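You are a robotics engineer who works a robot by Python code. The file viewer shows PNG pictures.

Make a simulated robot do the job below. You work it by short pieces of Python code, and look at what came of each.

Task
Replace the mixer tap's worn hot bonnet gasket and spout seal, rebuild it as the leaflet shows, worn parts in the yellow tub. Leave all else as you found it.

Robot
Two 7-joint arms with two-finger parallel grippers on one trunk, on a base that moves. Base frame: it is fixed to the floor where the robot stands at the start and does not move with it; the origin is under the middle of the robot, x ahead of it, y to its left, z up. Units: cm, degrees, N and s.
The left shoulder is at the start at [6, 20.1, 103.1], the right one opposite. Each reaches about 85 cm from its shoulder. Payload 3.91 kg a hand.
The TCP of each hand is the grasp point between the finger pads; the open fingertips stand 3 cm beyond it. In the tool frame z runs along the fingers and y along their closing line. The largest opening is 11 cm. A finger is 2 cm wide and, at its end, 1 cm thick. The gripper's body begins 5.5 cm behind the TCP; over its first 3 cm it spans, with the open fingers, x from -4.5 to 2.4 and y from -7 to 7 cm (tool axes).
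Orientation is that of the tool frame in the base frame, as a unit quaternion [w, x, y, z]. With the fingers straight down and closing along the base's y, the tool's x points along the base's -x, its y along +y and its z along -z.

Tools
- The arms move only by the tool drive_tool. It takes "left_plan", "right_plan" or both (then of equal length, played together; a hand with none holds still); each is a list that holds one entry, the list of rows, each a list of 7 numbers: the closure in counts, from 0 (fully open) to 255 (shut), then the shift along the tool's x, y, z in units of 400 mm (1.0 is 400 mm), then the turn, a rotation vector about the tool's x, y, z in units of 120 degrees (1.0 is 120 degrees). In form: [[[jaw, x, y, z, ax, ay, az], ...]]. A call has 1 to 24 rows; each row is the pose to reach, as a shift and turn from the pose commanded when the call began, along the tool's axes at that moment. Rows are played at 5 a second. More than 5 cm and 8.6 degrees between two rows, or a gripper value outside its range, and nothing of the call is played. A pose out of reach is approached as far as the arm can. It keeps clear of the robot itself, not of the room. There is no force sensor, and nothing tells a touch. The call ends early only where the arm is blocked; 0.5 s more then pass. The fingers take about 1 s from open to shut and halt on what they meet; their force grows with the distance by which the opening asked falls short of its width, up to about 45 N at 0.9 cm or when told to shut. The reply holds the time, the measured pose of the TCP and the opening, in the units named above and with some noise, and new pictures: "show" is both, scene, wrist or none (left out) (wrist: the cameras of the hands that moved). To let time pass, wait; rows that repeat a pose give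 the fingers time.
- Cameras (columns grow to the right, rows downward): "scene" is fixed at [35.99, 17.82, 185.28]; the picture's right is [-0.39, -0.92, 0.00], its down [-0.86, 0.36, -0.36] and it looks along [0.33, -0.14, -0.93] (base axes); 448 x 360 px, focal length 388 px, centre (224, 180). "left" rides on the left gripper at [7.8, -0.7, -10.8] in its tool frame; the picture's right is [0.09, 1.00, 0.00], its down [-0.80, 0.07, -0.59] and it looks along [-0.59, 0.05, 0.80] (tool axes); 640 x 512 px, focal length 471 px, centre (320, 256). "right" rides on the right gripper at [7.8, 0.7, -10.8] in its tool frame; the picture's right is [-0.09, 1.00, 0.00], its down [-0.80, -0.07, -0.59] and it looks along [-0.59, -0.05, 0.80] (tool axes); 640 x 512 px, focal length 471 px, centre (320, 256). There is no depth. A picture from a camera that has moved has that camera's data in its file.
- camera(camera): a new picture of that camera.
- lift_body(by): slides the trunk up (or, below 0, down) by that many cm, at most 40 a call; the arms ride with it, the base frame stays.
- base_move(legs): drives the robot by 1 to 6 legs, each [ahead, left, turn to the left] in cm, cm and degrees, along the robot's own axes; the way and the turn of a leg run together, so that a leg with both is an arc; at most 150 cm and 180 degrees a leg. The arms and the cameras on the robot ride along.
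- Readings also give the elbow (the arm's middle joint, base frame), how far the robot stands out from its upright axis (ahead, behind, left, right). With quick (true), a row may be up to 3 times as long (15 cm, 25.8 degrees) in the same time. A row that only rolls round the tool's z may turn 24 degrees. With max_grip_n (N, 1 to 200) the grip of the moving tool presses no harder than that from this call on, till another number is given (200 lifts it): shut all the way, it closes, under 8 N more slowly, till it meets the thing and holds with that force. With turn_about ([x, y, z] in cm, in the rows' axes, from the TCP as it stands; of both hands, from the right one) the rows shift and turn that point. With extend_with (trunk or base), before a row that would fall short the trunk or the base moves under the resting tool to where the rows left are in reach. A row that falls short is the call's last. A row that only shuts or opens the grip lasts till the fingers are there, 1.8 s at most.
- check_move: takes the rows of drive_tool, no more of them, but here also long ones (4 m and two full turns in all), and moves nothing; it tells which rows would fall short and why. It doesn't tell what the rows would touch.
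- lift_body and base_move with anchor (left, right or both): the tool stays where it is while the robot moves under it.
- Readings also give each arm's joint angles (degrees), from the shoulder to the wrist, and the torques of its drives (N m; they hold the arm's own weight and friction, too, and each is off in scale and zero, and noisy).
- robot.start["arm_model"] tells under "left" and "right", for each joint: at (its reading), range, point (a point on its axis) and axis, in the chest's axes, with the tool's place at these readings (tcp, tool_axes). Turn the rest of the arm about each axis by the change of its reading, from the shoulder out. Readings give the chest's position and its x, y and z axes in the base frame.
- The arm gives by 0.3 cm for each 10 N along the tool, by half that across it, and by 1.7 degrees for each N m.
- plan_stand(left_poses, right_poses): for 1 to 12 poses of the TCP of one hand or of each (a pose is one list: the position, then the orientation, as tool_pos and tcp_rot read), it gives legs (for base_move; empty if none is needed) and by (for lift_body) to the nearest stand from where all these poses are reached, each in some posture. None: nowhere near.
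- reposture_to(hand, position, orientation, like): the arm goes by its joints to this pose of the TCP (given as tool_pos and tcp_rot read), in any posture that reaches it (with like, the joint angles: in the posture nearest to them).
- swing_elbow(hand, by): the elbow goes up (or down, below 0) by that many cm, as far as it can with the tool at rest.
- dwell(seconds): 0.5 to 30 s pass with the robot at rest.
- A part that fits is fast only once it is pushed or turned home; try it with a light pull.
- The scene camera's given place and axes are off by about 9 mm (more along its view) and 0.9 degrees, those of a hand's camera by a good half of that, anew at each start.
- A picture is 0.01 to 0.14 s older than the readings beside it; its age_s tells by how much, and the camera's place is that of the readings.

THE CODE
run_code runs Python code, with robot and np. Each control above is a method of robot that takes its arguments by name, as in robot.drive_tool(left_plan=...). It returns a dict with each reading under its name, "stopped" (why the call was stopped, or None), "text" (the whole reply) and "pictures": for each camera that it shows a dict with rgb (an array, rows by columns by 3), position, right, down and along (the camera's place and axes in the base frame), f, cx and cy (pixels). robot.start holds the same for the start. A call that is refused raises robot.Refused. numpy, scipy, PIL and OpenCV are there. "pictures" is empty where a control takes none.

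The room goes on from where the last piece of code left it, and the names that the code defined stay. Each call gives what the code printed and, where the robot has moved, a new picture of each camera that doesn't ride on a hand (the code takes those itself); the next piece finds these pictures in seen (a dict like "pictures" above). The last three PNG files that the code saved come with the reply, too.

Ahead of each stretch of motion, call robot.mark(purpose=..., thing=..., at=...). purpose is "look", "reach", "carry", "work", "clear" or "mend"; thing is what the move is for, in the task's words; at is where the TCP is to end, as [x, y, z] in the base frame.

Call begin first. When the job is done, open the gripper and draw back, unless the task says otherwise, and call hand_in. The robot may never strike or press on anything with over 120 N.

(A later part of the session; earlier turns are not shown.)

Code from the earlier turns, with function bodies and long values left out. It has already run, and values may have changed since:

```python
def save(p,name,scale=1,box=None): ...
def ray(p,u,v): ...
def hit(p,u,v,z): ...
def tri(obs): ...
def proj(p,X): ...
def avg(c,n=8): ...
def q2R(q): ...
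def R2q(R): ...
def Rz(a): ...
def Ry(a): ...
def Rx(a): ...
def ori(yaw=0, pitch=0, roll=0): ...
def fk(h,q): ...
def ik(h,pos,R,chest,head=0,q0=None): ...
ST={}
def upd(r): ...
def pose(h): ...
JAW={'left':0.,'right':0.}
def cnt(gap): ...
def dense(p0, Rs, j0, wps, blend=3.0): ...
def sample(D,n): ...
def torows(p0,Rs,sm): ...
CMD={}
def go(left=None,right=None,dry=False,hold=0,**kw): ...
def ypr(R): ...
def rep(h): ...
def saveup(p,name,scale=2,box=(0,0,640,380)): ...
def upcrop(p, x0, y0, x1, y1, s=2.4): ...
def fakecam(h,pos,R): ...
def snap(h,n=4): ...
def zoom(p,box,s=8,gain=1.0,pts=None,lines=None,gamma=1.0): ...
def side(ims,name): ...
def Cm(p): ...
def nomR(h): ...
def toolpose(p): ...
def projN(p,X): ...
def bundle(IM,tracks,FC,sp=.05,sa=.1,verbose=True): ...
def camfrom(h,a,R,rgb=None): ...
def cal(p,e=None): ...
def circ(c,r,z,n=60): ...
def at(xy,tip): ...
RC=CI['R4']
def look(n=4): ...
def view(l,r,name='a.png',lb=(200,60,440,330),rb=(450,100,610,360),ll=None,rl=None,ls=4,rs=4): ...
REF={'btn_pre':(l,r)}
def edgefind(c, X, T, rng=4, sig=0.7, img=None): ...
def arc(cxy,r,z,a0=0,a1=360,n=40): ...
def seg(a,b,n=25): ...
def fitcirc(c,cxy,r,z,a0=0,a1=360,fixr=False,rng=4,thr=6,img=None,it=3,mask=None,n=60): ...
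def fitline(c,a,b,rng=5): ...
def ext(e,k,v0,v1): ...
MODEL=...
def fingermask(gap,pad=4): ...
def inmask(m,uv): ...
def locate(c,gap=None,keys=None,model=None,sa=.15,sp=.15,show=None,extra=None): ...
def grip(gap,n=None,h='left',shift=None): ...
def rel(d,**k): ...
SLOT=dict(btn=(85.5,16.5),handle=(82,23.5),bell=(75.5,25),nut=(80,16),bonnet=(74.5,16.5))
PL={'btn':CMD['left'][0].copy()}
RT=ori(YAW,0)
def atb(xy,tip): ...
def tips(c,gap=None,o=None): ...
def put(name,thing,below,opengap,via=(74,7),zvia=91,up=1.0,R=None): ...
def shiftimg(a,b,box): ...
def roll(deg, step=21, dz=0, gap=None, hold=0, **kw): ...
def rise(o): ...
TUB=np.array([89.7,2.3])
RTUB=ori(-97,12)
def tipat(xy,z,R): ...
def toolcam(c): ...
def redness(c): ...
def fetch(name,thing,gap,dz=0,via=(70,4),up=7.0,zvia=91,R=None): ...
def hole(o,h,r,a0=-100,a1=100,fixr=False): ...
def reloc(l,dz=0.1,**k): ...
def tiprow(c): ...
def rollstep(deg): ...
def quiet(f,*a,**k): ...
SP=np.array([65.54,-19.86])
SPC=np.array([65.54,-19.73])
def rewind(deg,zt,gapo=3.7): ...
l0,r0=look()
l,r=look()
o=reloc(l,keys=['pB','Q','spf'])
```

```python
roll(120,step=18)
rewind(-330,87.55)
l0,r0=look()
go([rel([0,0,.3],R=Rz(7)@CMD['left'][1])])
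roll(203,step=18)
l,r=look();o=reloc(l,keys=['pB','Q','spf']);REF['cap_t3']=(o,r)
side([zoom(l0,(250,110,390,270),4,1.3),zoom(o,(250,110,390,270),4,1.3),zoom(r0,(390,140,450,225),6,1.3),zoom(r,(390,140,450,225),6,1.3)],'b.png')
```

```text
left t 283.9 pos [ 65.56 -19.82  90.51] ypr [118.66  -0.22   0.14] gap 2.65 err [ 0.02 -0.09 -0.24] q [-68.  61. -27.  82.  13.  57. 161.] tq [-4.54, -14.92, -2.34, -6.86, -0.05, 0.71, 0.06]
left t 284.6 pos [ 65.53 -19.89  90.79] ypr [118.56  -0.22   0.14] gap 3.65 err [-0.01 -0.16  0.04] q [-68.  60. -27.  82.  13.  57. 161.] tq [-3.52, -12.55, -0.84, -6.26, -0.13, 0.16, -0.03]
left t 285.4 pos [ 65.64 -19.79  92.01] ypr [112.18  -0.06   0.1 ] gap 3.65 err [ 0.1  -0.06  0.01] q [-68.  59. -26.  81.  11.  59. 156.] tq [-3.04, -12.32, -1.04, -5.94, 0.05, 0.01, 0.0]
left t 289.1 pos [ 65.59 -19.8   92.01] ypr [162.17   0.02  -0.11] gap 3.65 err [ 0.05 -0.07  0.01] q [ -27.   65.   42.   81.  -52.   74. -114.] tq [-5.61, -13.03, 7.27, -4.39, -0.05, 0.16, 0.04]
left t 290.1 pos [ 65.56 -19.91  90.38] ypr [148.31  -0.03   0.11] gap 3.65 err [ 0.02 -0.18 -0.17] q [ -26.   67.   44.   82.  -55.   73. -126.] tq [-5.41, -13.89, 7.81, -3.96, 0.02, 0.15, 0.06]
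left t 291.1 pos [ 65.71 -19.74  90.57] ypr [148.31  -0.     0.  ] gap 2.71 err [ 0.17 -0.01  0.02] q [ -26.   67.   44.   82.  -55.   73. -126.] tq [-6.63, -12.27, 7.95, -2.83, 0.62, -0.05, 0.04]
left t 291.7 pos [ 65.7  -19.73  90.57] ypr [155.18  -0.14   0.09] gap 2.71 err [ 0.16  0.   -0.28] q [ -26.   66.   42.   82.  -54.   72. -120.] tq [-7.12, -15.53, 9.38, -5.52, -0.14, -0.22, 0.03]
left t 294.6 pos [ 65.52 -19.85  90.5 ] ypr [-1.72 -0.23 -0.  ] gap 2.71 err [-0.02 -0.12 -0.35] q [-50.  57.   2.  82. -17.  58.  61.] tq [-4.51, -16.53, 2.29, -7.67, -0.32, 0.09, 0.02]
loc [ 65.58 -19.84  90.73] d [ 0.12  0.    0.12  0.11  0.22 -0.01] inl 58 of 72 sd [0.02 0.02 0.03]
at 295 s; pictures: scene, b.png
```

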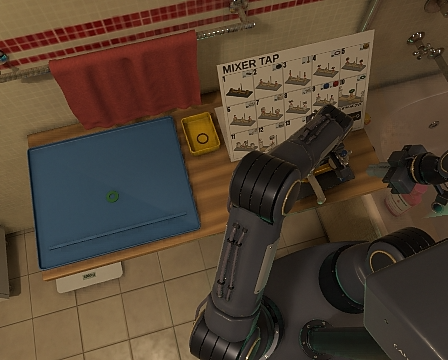

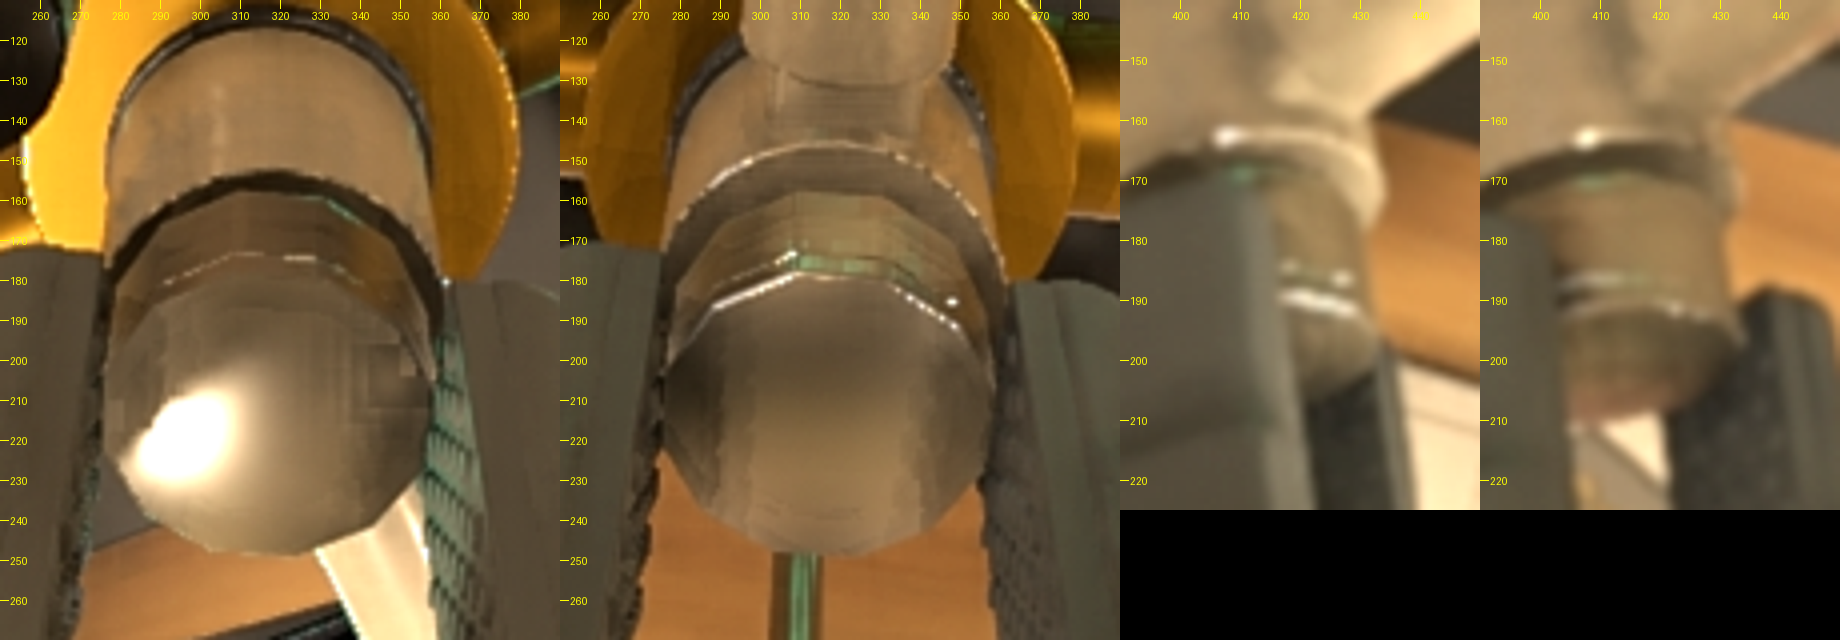

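```python
roll(120,step=18)
rewind(-270,87.65)
l0,r0=look()
go([rel([0,0,.3],R=Rz(7)@CMD['left'][1])])
roll(143,step=18)
l,r=look();o=reloc(l,keys=['pB','Q','spf']);REF['cap_t4']=(o,r)
side([zoom(l0,(250,110,390,270),4,1.3),zoom(o,(250,110,390,270),4,1.3),zoom(r0,(390,140,450,225),6,1.3),zoom(r,(390,140,450,225),6,1.3)],'b.png')
```

```text
left t 296.5 pos [ 65.56 -19.87  90.54] ypr [118.41  -0.22   0.14] gap 2.71 err [ 0.02 -0.14 -0.31] q [-68.  61. -27.  82.  13.  57. 160.] tq [-3.98, -14.37, -2.59, -7.09, -0.29, 0.28, 0.07]
left t 297.3 pos [ 65.58 -19.86  90.68] ypr [118.41  -0.22   0.14] gap 3.74 err [ 0.04 -0.13 -0.17] q [-68.  61. -27.  82.  13.  57. 160.] tq [-3.43, -12.47, -1.06, -5.85, 0.01, 0.2, 0.0]
left t 298.0 pos [ 65.6  -19.93  92.04] ypr [112.17   0.03   0.16] gap 3.74 err [ 0.06 -0.2   0.04] q [-68.  59. -26.  81.  11.  59. 156.] tq [-4.09, -12.73, -0.69, -6.4, 0.07, 0.14, 0.04]
left t 301.1 pos [ 65.59 -19.94  91.85] ypr [-137.8     0.11   -0.04] gap 3.74 err [ 0.05 -0.21 -0.15] q [-33.  61.  32.  81. -42.  68. -59.] tq [-5.63, -12.96, 6.57, -4.63, -0.13, 0.06, 0.03]
left t 301.8 pos [ 65.5  -19.75  90.46] ypr [-151.62   -0.19    0.17] gap 3.74 err [-0.04 -0.02 -0.19] q [-31.  62.  33.  82. -46.  67. -71.] tq [-5.11, -13.63, 6.54, -4.49, -0.13, 0.04, 0.07]
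left t 302.7 pos [ 65.66 -19.82  90.59] ypr [-151.76    0.39    0.14] gap 2.74 err [ 0.12 -0.09 -0.06] q [-31.  63.  33.  82. -45.  67. -71.] tq [-4.32, -14.01, 5.76, -5.03, -0.22, 0.42, -0.03]
left t 303.3 pos [ 65.67 -19.83  90.59] ypr [-145.09    0.4     0.12] gap 2.74 err [ 0.13 -0.1  -0.36] q [-32.  62.  32.  82. -44.  67. -65.] tq [-5.56, -17.25, 6.99, -6.23, -0.24, 0.44, 0.02]
left t 305.4 pos [ 65.67 -19.85  90.72] ypr [-1.6 -0.   0. ] gap 2.74 err [ 0.13 -0.12 -0.23] q [-51.  57.   1.  82. -16.  58.  60.] tq [-4.63, -13.6, 2.39, -6.22, -0.07, 0.21, -0.05]
loc [ 65.63 -19.84  91.07] d [ 0.01 -0.03  0.19  0.08  0.2   0.06] inl 57 of 71 sd [0.02 0.02 0.03]
at 305 s; pictures: scene, b.png
```

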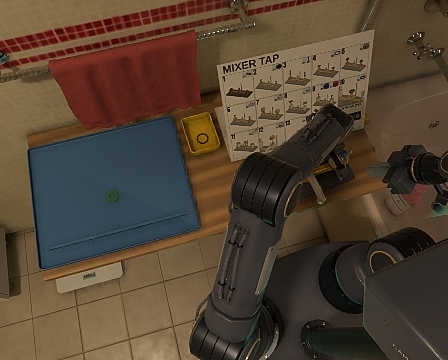

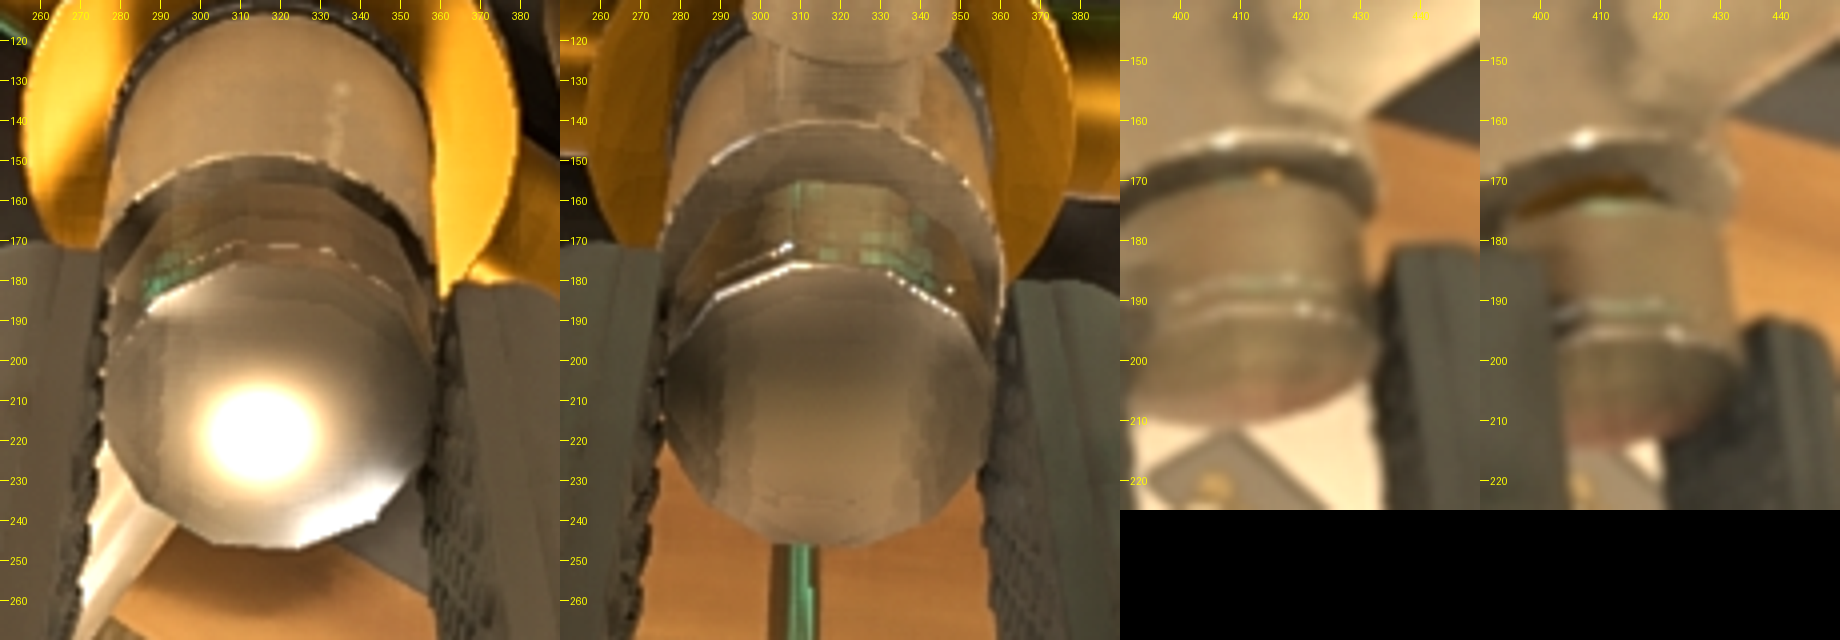

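```python
robot.mark(purpose='carry',thing='spout cap',at=at((74.5,16.5),80.2))
go([rel([0,0,2.2],v=.9)])
l,r=look();o=reloc(l,keys=['pB','Q','spf']);REF['cap_up']=(o,r)
sh=shiftimg(RC,r,(235,150,285,195));rr=dict(r);rr['cx']=320+sh[0];rr['cy']=256+sh[1];print(sh)
a=o['tp'];cs=[circ(SP,1.55,86.9),circ(SP,.45,87.9,20),circ(a[:2]+[-.08,0],1.37,a[2]-3.55),circ(a[:2]+[-.08,0],1.37,a[2]-3.55+1.4)]
view(o,rr,'b.png',lb=(250,80,390,260),rb=(370,140,460,260),ls=5,rs=8,ll=[projN(o,c) for c in cs],rl=[projN(rr,c) for c in cs])
```

```text
left t 306.5 pos [ 65.51 -19.8   93.08] ypr [-1.95 -0.    0.11] gap 2.74 err [-0.03 -0.07 -0.07] q [-51.  55.   2.  81. -15.  61.  60.] tq [-4.65, -13.28, 2.92, -5.97, 0.0, 0.2, -0.01]
loc [ 65.59 -19.88  93.2 ] d [ 0.14 -0.07  0.1   0.08  0.26  0.04] inl 64 of 83 sd [0.03 0.02 0.03]
[1.29 0.81 0.81]
at 307 s; pictures: scene, b.png
```

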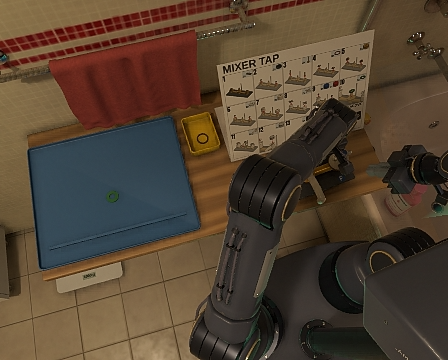

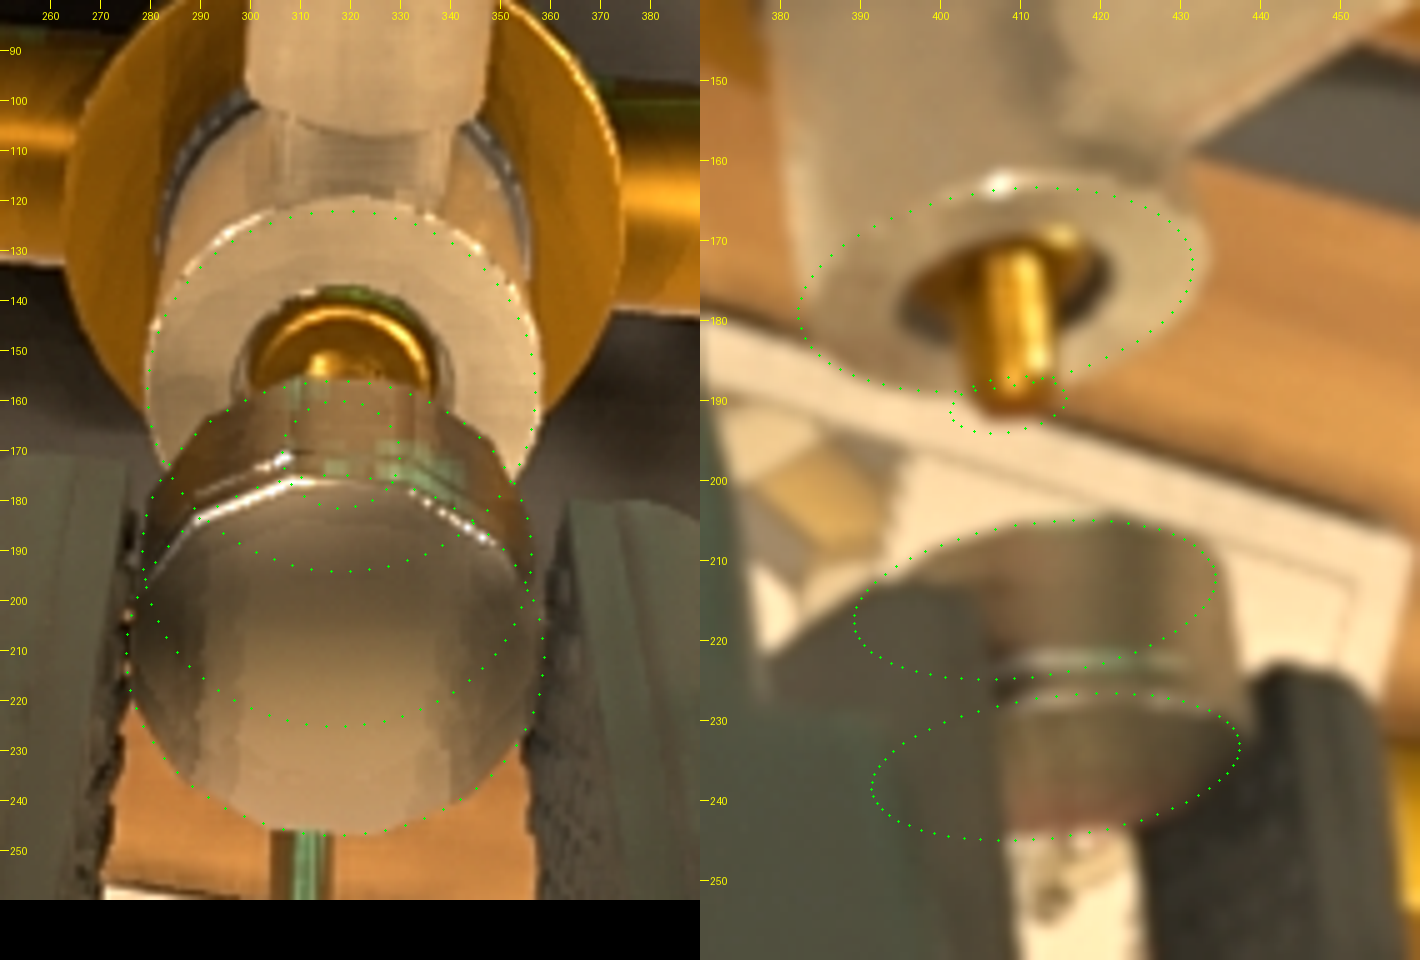

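```python
SLOT['cap']=(75,16);SLOT['spout']=(85,22.5);TRAY=79.62
a,b=put('cap','spout cap',.55,4.0,via=(67,-3),zvia=92.5,up=2.0)
side([zoom(a,(250,130,390,270),4,1.1),zoom(b,(250,130,390,270),4,1.1)],'a.png')
robot.mark(purpose='reach',thing='spout',at=at(SP,84.6))
HUB=np.array([65.46,-19.86]);BS=np.array([0,.17,-.03])
def ats(xy,tip): return list(np.array(at(xy,tip))+BS)
go([rel([0,0,5],b=2,v=3),dict(p=at((67.5,-2),92.5),gap=4.8,b=7),dict(p=ats(HUB,92.5),b=2),dict(p=ats(HUB,88),v=3,b=0),dict(p=ats(HUB,84.7),v=1.6)])
l,r=look();o=reloc(l,keys=['pB','Q','spf']);REF['spout_pre']=(o,r)
print('hub',fitcirc(o,HUB,1.6,86.9,-120,120,rng=5),'post',fitcirc(o,SP,.72,86.8,100,260,rng=4))
zoom(o,(0,0,640,330),2,1.4,lines=[o['uv']]).save('b.png')
```

```text
left t 309.6 pos [75.04 15.78 83.05] ypr [-1.95 -0.    0.11] gap 2.74 err [ 0.04 -0.22 -0.07] q [-10.  42.  -9. 104. -23.  38.  20.] tq [-4.96, -9.18, 1.9, -3.89, -0.13, 0.2, -0.02]
left t 310.3 pos [74.99 15.82 82.82] ypr [-1.95 -0.12  0.11] gap 4.0 err [-0.01 -0.18 -0.3 ] q [-10.  42.  -9. 104. -23.  38.  20.] tq [-5.69, -10.93, 2.67, -3.65, 0.01, 0.13, 0.04]
left t 313.7 pos [ 65.56 -19.83  87.48] ypr [-1.95 -0.    0.11] gap 4.83 err [ 0.1  -0.14 -0.19] q [-50.  60.   1.  83. -16.  53.  61.] tq [-4.72, -13.85, 2.57, -5.79, -0.05, 0.1, 0.02]
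loc [ 65.48 -19.83  87.68] d [-0.   -0.04  0.09  0.05  0.17  0.03] inl 58 of 66 sd [0.02 0.01 0.03]
hub (array([ 65.51, -19.85,   1.59]), 0.33, 60) post (array([ 65.6 , -19.81,   0.74]), 0.34, 55)
at 314 s; pictures: scene, a.png, b.png
```

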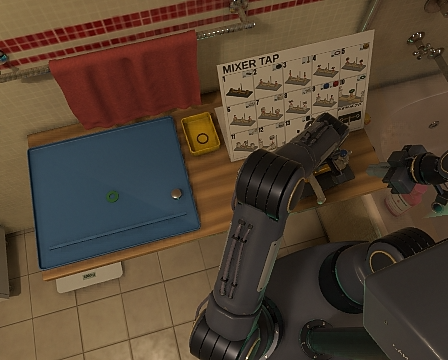

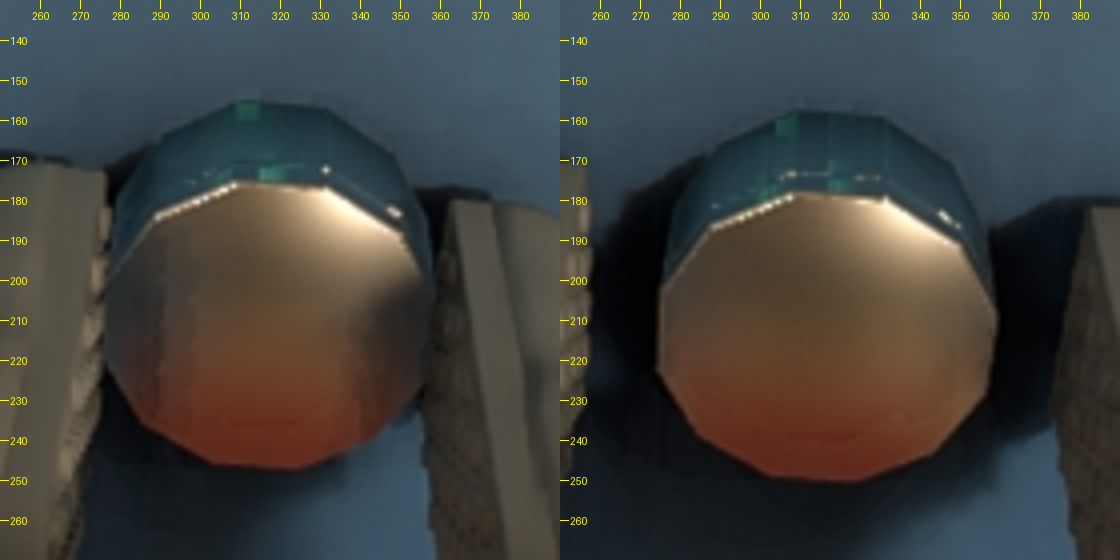

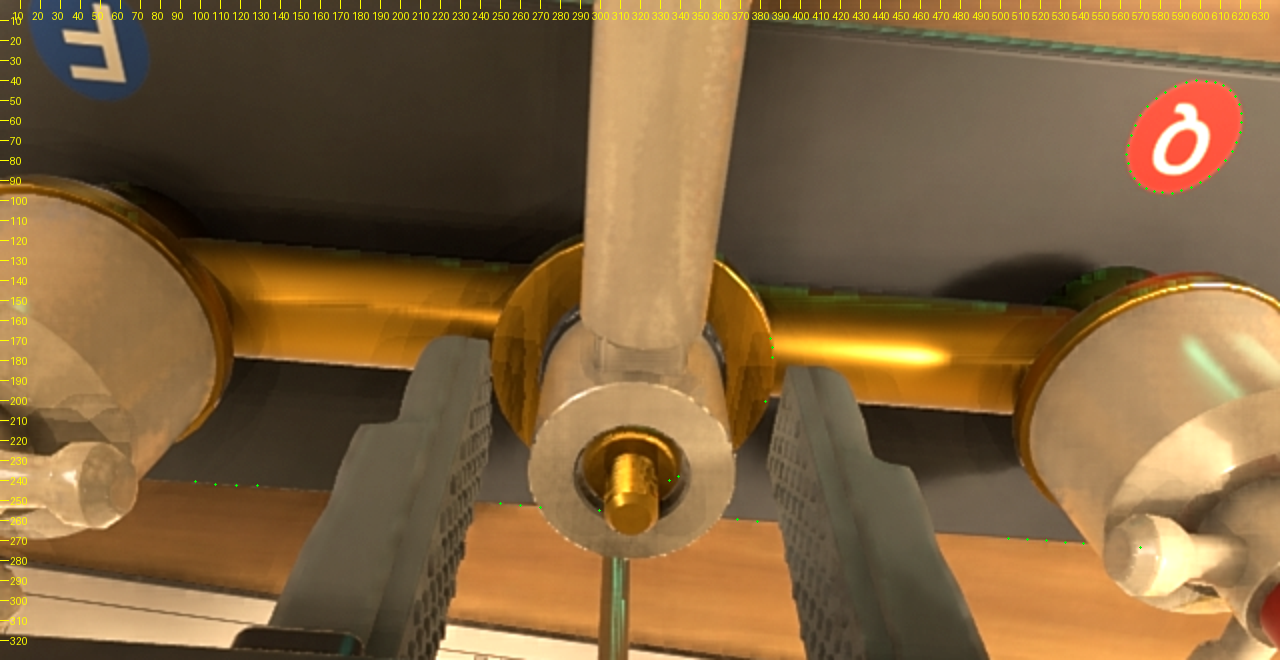

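```python
F=fitcirc(o,hit(o,44,15,80.5)[:2],1.01,80.5,-100,120,rng=5,fixr=True);print(F)
MODEL['F']=arc(F[0][:2],1.01,80.5,0,350,36)
KS=['pB','Q','F','spf']
grip(0,45,shift=[.02,-.02,0])
l,r=look();o=reloc(l,keys=KS);REF['spout_g']=(o,r)
robot.mark(purpose='work',thing='spout',at=list(CMD['left'][0]+[0,0,5]))
go([rel([0.03,0,1.3],v=.45)])
l,r=look();o=reloc(l,keys=KS);REF['spout_up1']=(o,r)
print(shiftimg(REF['spout_g'][0],o,(275,190,360,215)))
side([zoom(REF['spout_g'][0],(240,100,400,290),3,1.3),zoom(o,(240,100,400,290),3,1.3),zoom(r,(350,20,550,230),3,1.2)],'b.png')
```

```text
(array([ 61.12, -29.76,   1.01]), 0.07, 60)
left t 314.9 pos [ 65.54 -19.86  87.52] ypr [-1.95 -0.    0.11] gap 3.11 err [ 0.06 -0.15 -0.15] q [-50.  60.   1.  83. -16.  54.  61.] tq [-5.15, -13.53, 3.21, -6.18, 0.14, 0.04, 0.02]
loc [ 65.56 -19.87  87.77] d [ 0.01 -0.    0.14  0.08  0.24  0.12] inl 77 of 85 sd [0.01 0.01 0.01]
left t 316.0 pos [ 65.47 -19.69  88.81] ypr [-1.95 -0.12  0.11] gap 3.11 err [-0.04  0.02 -0.16] q [-50.  59.   1.  83. -16.  55.  61.] tq [-4.52, -14.01, 1.59, -5.97, -0.36, 0.23, 0.02]
loc [ 65.55 -19.8   89.06] d [ 0.04 -0.07  0.13  0.09  0.24  0.04] inl 77 of 90 sd [0.01 0.01 0.01]
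[0.03 0.11 0.89]
at 316 s; pictures: scene, b.png
```

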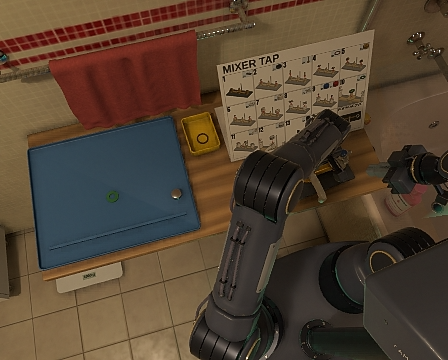

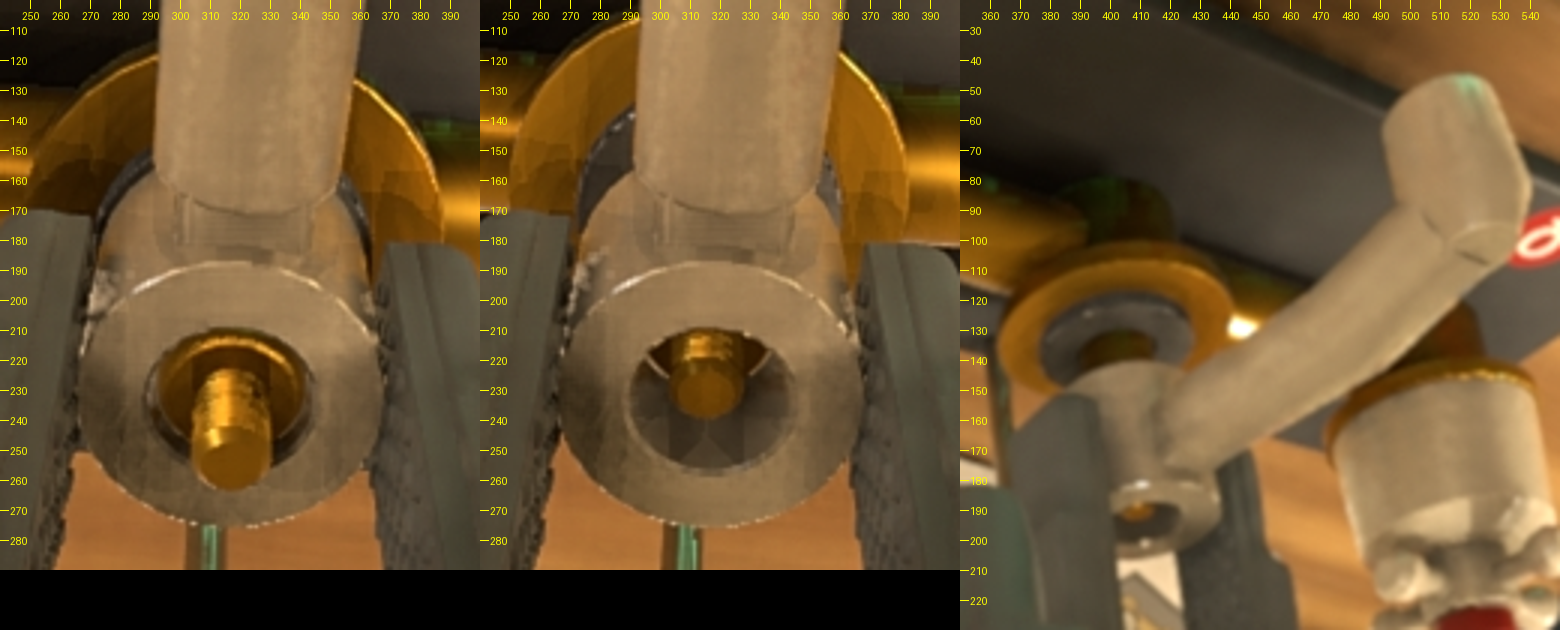

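```python
TRAY=79.68
robot.mark(purpose='carry',thing='spout',at=at(SLOT['spout'],80.5))
tip=TRAY+.85
go([rel([0.02,-.03,3.3],v=1.1,b=0),rel([0.02,-.03,6.4],v=2.5,b=1.5),dict(p=at((69,-2),92.6),b=8),dict(p=at(SLOT['spout'],tip+7),b=3),dict(p=at(SLOT['spout'],tip+1),v=2.4,b=0),dict(p=at(SLOT['spout'],tip),v=.5)])
a,ra=look();PL['spout']=CMD['left'][0].copy()
print(shiftimg(REF['spout_g'][0],a,(275,190,360,215)))
robot.mark(purpose='clear',thing='spout',at=list(CMD['left'][0]))
grip(4.6)
b,rb=look();REF['spout_put0']=(a,ra);REF['spout_put']=(b,rb)
print(shiftimg(a,b,(275,190,360,260)))
side([zoom(a,(230,0,410,300),3,1.1),zoom(b,(230,0,410,300),3,1.1),zoom(rb,(540,200,640,300),5,1.1)],'a.png')
```

```text
left t 320.4 pos [85.18 22.38 83.3 ] ypr [-1.83 -0.46  0.11] gap 3.11 err [ 0.18 -0.12 -0.23] q [  0.  50.  -7.  79. -19.  52.   5.] tq [-6.51, -12.28, 2.59, -4.62, 0.13, -0.11, 0.07]
[0.64 2.14 0.68]
left t 321.9 pos [85.21 22.4  83.25] ypr [-1.83 -0.11 -0.23] gap 4.6 err [ 0.21 -0.1  -0.28] q [  0.  50.  -7.  79. -19.  51.   5.] tq [-7.07, -13.26, 2.75, -5.49, -0.05, 0.12, 0.02]
[3.1  1.5  0.91]
at 322 s; pictures: scene, a.png
```

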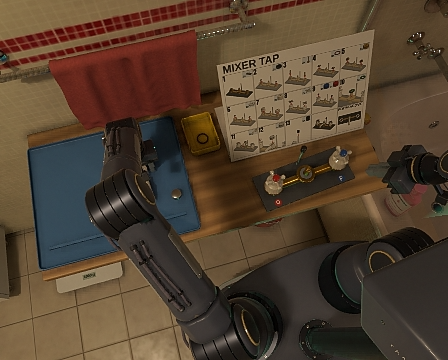

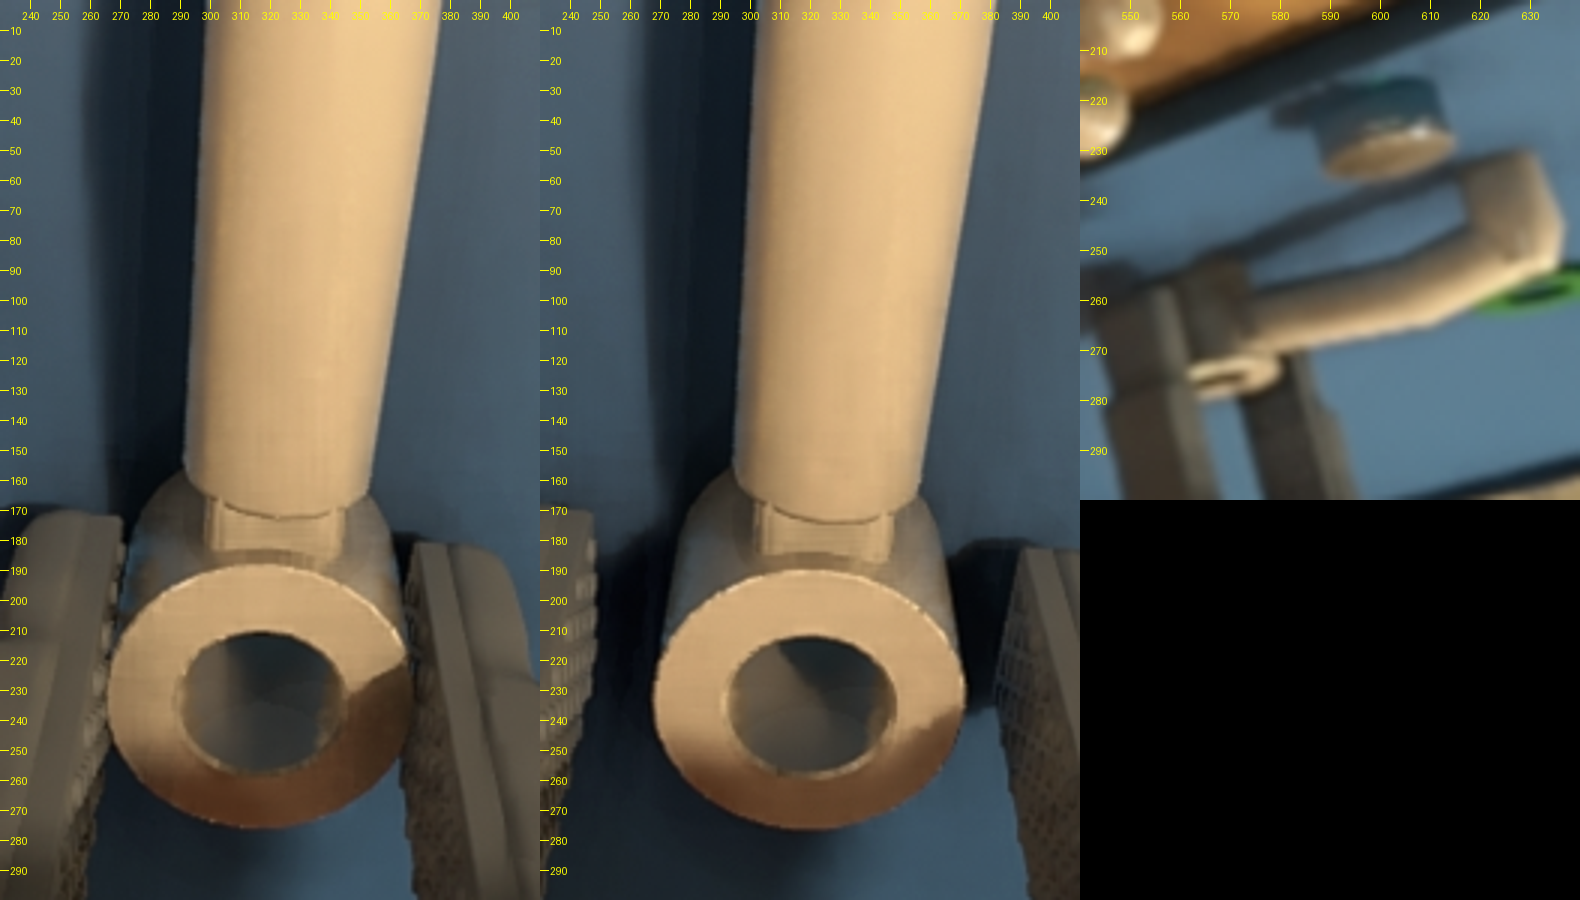

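```python
SP=np.array([65.57,-19.85]);BS=np.array([0,.15,-.03])
robot.mark(purpose='reach',thing='worn spout seal',at=at(SP,83.6))
go([rel([0,0,5.5],b=2,v=3),dict(p=at((69,-2),92.5),gap=4.8,b=8),dict(p=ats(SP,92.5),b=2),dict(p=ats(SP,86.5),v=3,b=0),dict(p=ats(SP,83.8),v=1.3)])
l,r=look();o=reloc(l,keys=KS);REF['seal_pre']=(o,r)
print('seal',fitcirc(o,SP,1.65,83.9,90,270,rng=4),'post',fitcirc(o,SP,.72,86.8,100,260,rng=4),'stud',fitcirc(o,SP,.28,87.85,0,360,rng=4))
sh=shiftimg(RC,r,(235,150,285,195));rr=dict(r);rr['cx']=320+sh[0];rr['cy']=256+sh[1]
cs=[circ(SP,1.65,83.9),circ(SP,1.65,83.5),circ(SP,.75,86.8,30)]
view(o,rr,'b.png',lb=(225,120,410,300),rb=(350,90,450,210),ls=5,rs=8,ll=[projN(o,c) for c in cs],rl=[projN(rr,c) for c in cs]+tips(rr,o=o))
```

```text
left t 326.4 pos [ 65.62 -19.67  86.66] ypr [-1.72  0.12 -0.34] gap 4.7 err [ 0.05  0.03 -0.11] q [-50.  61.   0.  84. -16.  52.  60.] tq [-4.85, -13.84, 2.22, -5.24, -0.1, 0.07, 0.03]
loc [ 65.65 -19.69  86.88] d [ 0.02 -0.04  0.16  0.08  0.08  0.11] inl 77 of 89 sd [0.01 0.01 0.01]
seal (array([ 65.52, -19.86,   1.68]), 0.2, 60) post (array([ 65.49, -19.87,   0.65]), 0.07, 56) stud (array([ 65.58, -19.85,   0.29]), 0.13, 60)
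at 326 s; pictures: scene, b.png
```

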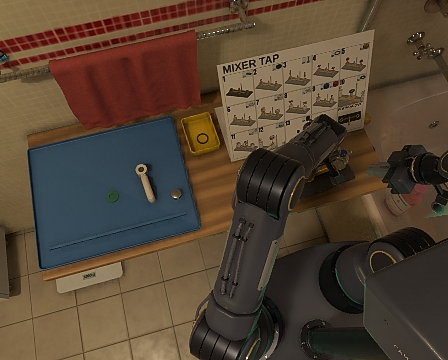

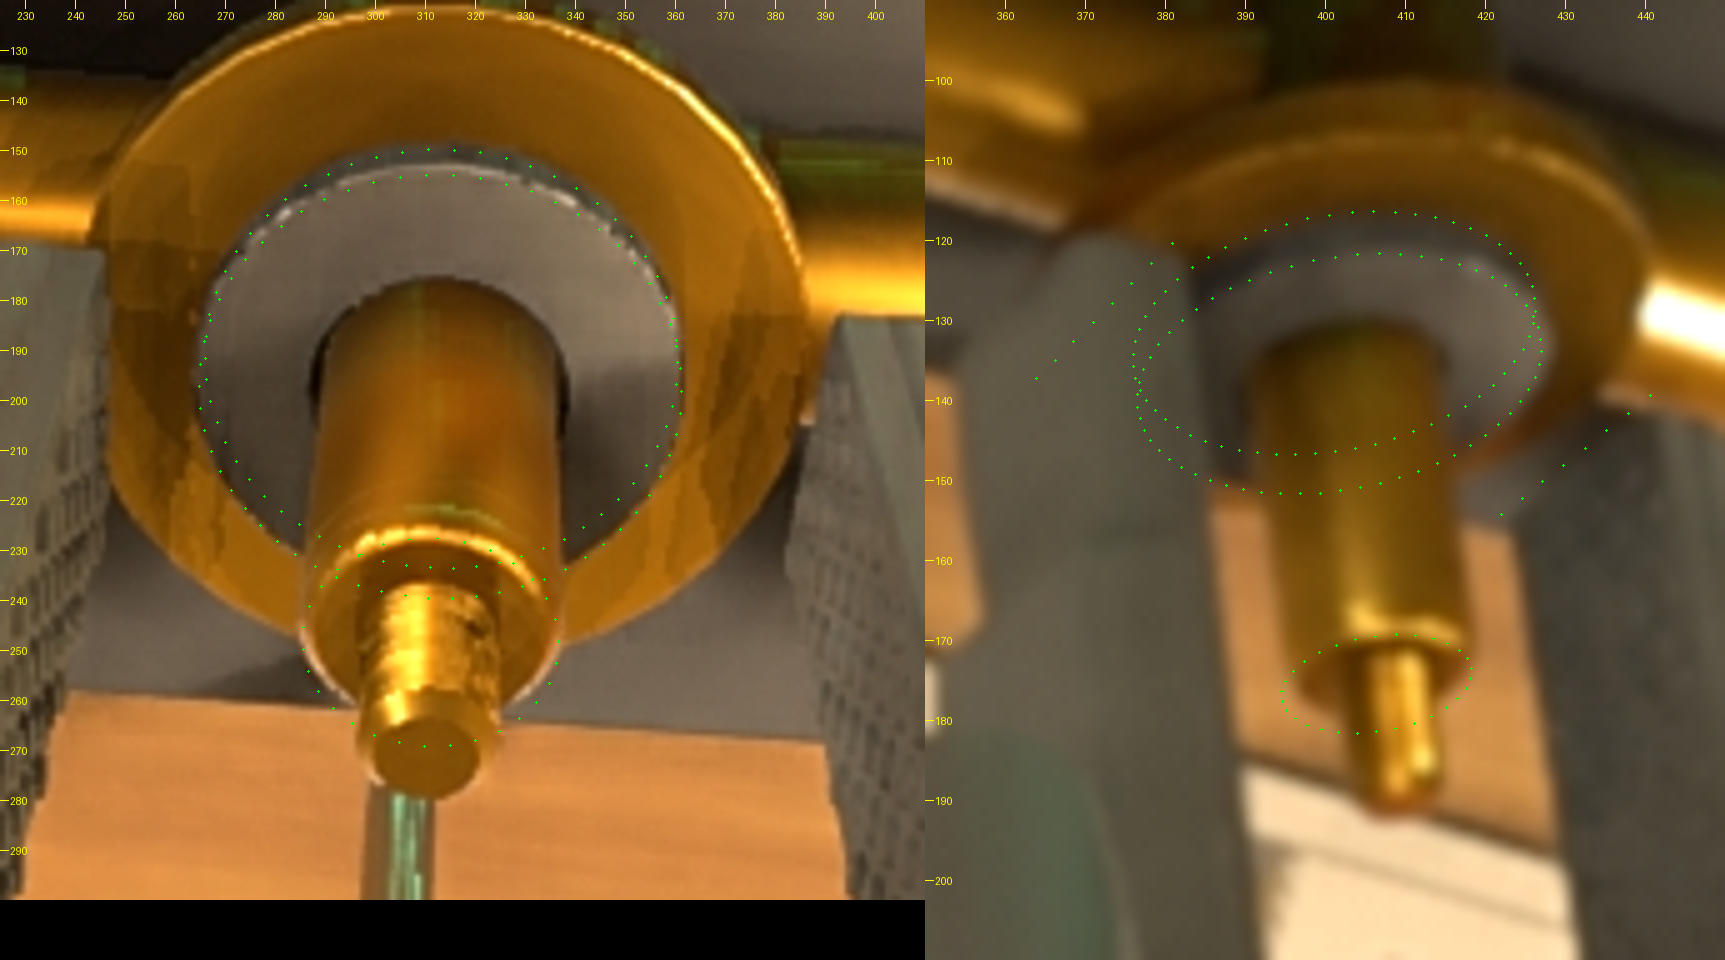

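```python
grip(0,14,shift=[-.06,-.1,-.3])
l,r=look();o=reloc(l,keys=KS);REF['seal_g']=(o,r);print('seal',fitcirc(o,SP,1.68,83.9,90,270,rng=4))
robot.mark(purpose='work',thing='worn spout seal',at=list(CMD['left'][0]+[0,0,5]))
go([rel([0,0,1.2],v=.4)])
l,r=look();o=reloc(l,keys=KS);REF['seal_up1']=(o,r)
print(shiftimg(REF['seal_g'][0],o,(280,150,355,176)))
side([zoom(REF['seal_g'][0],(240,110,400,290),3,1.3),zoom(o,(240,110,400,290),3,1.3),zoom(r,(350,90,450,210),5,1.2)],'b.png')
```

```text
left t 328.2 pos [ 65.61 -19.87  86.29] ypr [-1.83 -0.23 -0.12] gap 3.31 err [ 0.1  -0.07 -0.18] q [-50.  62.   0.  83. -16.  52.  60.] tq [-4.22, -13.82, 2.59, -5.28, -0.05, 0.11, 0.0]
loc [ 65.6  -19.87  86.6 ] d [ 0.02  0.01  0.16 -0.02  0.13  0.02] inl 72 of 80 sd [0.01 0.01 0.01]
seal (array([ 65.54, -19.86,   1.7 ]), 0.29, 52)
left t 329.4 pos [ 65.66 -19.83  87.62] ypr [-1.83 -0.11 -0.12] gap 3.31 err [ 0.15 -0.03 -0.05] q [-50.  60.   0.  83. -16.  54.  60.] tq [-4.76, -13.68, 2.79, -5.89, 0.02, 0.21, 0.01]
loc [ 65.6  -19.89  87.9 ] d [-0.04  0.04  0.17  0.06  0.17  0.11] inl 85 of 88 sd [0.01 0.01 0.01]
[-0.29 -0.4   0.68]
at 329 s; pictures: scene, b.png
```

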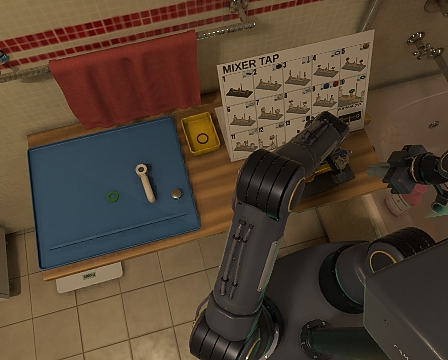

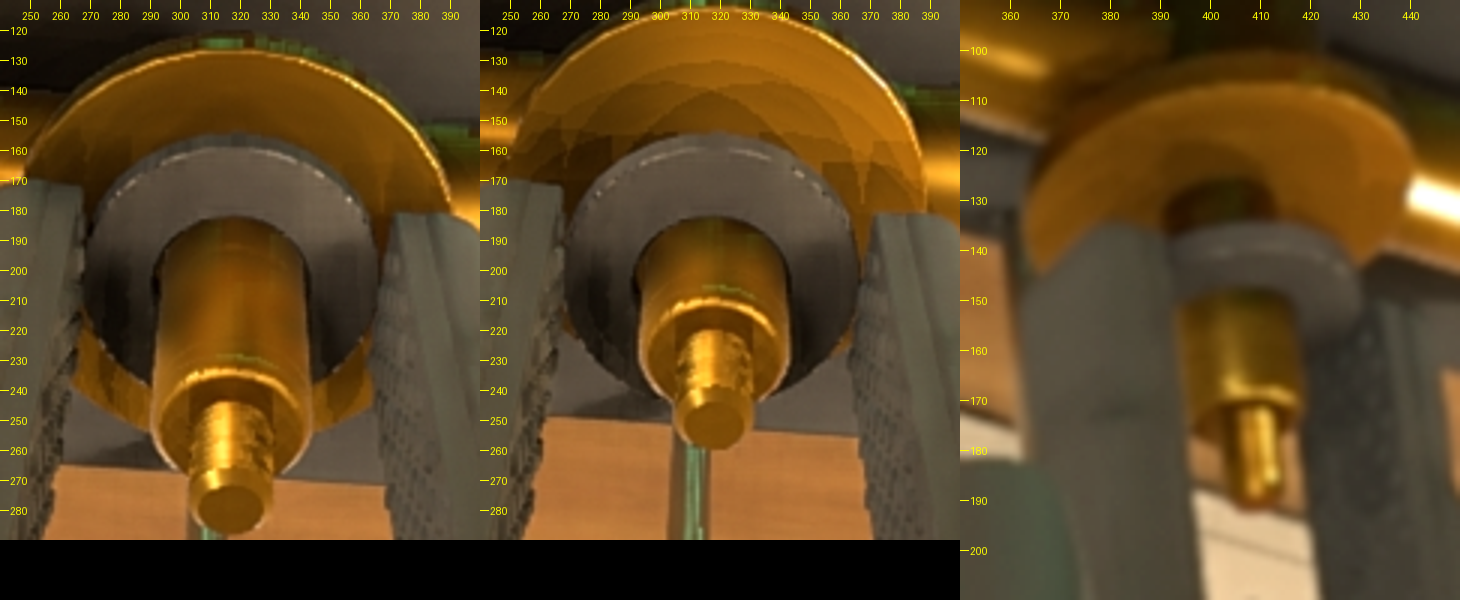

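```python
robot.mark(purpose='carry',thing='worn spout seal to the yellow tub',at=tipat(TUB+[1.4,.3],80.7,RTUB))
go([rel([0,0,2.4],v=.9,b=0),rel([0,0,7.4],v=3,b=2),dict(p=at((68.5,-5),92.4),R=ori(-22,2),b=6),dict(p=at((76,3),92),R=ori(-55,6),b=6),dict(p=tipat(TUB+[1.4,1.5],89,RTUB),R=RTUB,b=3),dict(p=tipat(TUB+[1.4,.5],83,RTUB),v=2.5,b=0),dict(p=tipat(TUB+[1.4,.4],80.75,RTUB),v=1.3)])
l0,r=look()
robot.mark(purpose='clear',thing='worn spout seal',at=list(CMD['left'][0]))
grip(4.2)
l1,r=look()
GRN=np.array([81.6,32.8])
robot.mark(purpose='reach',thing='new spout seal',at=at(GRN,79.7))
go([rel([0,1.0,7],b=2.5,v=3),dict(p=at((85,20),89),R=ori(-40,4),gap=5.0,b=7),dict(p=at(GRN-[.15,-.15],86.5),R=RT,b=3),dict(p=at(GRN-[.15,-.15],81.3),v=2)])
l,r=look();REF['grn_hov']=(l,r)
t=toolcam(l)
def greenness(c):
    a=c['rgb'].astype(np.float32);return 2*(a[...,1]-a[...,2])+a[...,1]
for z in(-1.0,-1.3,-1.6):
    c0=hit(t,319,178,z);print(z,'outer',fitcirc(t,c0[:2],1.68,z,0,360,rng=8,img=greenness(t)))
t2=toolcam(REF['seal_up1'][0]);print('old held',fitcirc(t2,(0,0),1.68,.3,90,270,rng=4))
side([zoom(l1,(150,90,480,300),3,1.2),zoom(l,(220,100,420,280),4,1.2)],'a.png')
```

```text
left t 334.3 pos [91.1   3.33 83.56] ypr [-97.12  12.11   0.18] gap 3.31 err [-0.08  0.01 -0.12] q [ -1.  68.  21.  56. -30.  64. -72.] tq [-7.86, -16.62, 5.96, -5.31, 0.21, -0.01, -0.02]
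left t 335.1 pos [91.11  3.25 83.55] ypr [-97.01  12.12   0.01] gap 4.21 err [-0.07 -0.07 -0.13] q [ -1.  68.  21.  56. -30.  64. -72.] tq [-8.18, -15.89, 5.87, -4.9, 0.23, 0.05, 0.0]
left t 339.7 pos [81.78 32.8  83.99] ypr [-1.95 -0.23 -0.12] gap 4.88 err [ 0.33 -0.15 -0.31] q [ 12.  43.  -6.  83. -19.  50.  -6.] tq [-6.72, -12.96, 2.98, -5.46, -0.06, 0.17, 0.01]
-1.0 outer (array([-0.18, -0.02,  1.66]), 0.16, 60)
-1.3 outer (array([-0.02, -0.  ,  1.69]), 0.16, 60)
-1.6 outer (array([0.14, 0.01, 1.72]), 0.16, 60)
old held (array([0.01, 0.01, 1.69]), 0.17, 42)
at 340 s; pictures: scene, a.png
```

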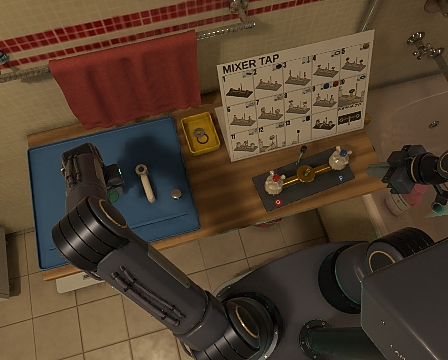

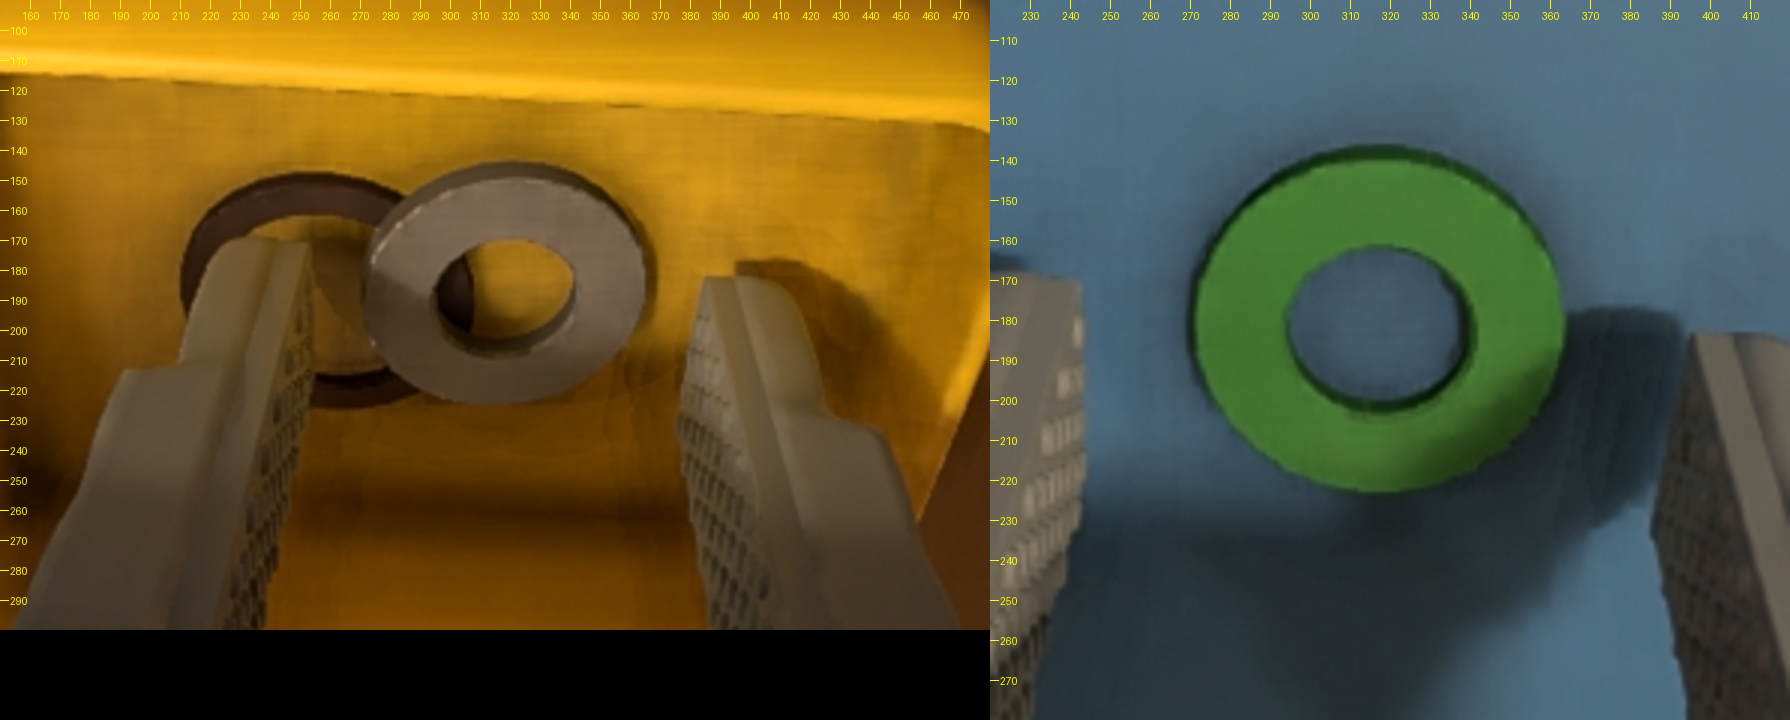

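```python
print(CMD, JAW)
print(ST['left_tool_pos'], [k for k in ST])
l,r=look()
save(l,'a.png',1.5)
save(avg('scene'),'b.png',2)
```

```text
{'left': (array([81.45, 32.95, 84.3 ]), array([[-1.  ,  0.03,  0.  ],
       [ 0.03,  1.  ,  0.  ],
       [ 0.  ,  0.  , -1.  ]])), 'right': (array([ 55.5, -31.3,  97.7]), array([[-0.73, -0.5 ,  0.47],
       [-0.42,  0.87,  0.27],
       [-0.54, -0.  , -0.84]]))} {'left': np.float64(139.0909090909091), 'right': np.float64(248.04545454545456)}
[81.78, 32.8, 83.99] ['stopped', 't', 'left_tool_pos', 'left_tcp_rot', 'left_finger_gap', 'left_joint angles', 'left_joint torques', 'left_elbow', 'right_tool_pos', 'right_tcp_rot', 'right_finger_gap', 'right_joint angles', 'right_joint torques', 'right_elbow', 'trunk travel left (down, up)', 'robot x, y, heading', 'stands out', 'chest position', 'chest axes', "left joints allow a turn about the tool's z of", "right joints allow a turn about the tool's z of", 'stopped in row 8 (right hand)']
at 340 s; pictures: a.png, b.png
```

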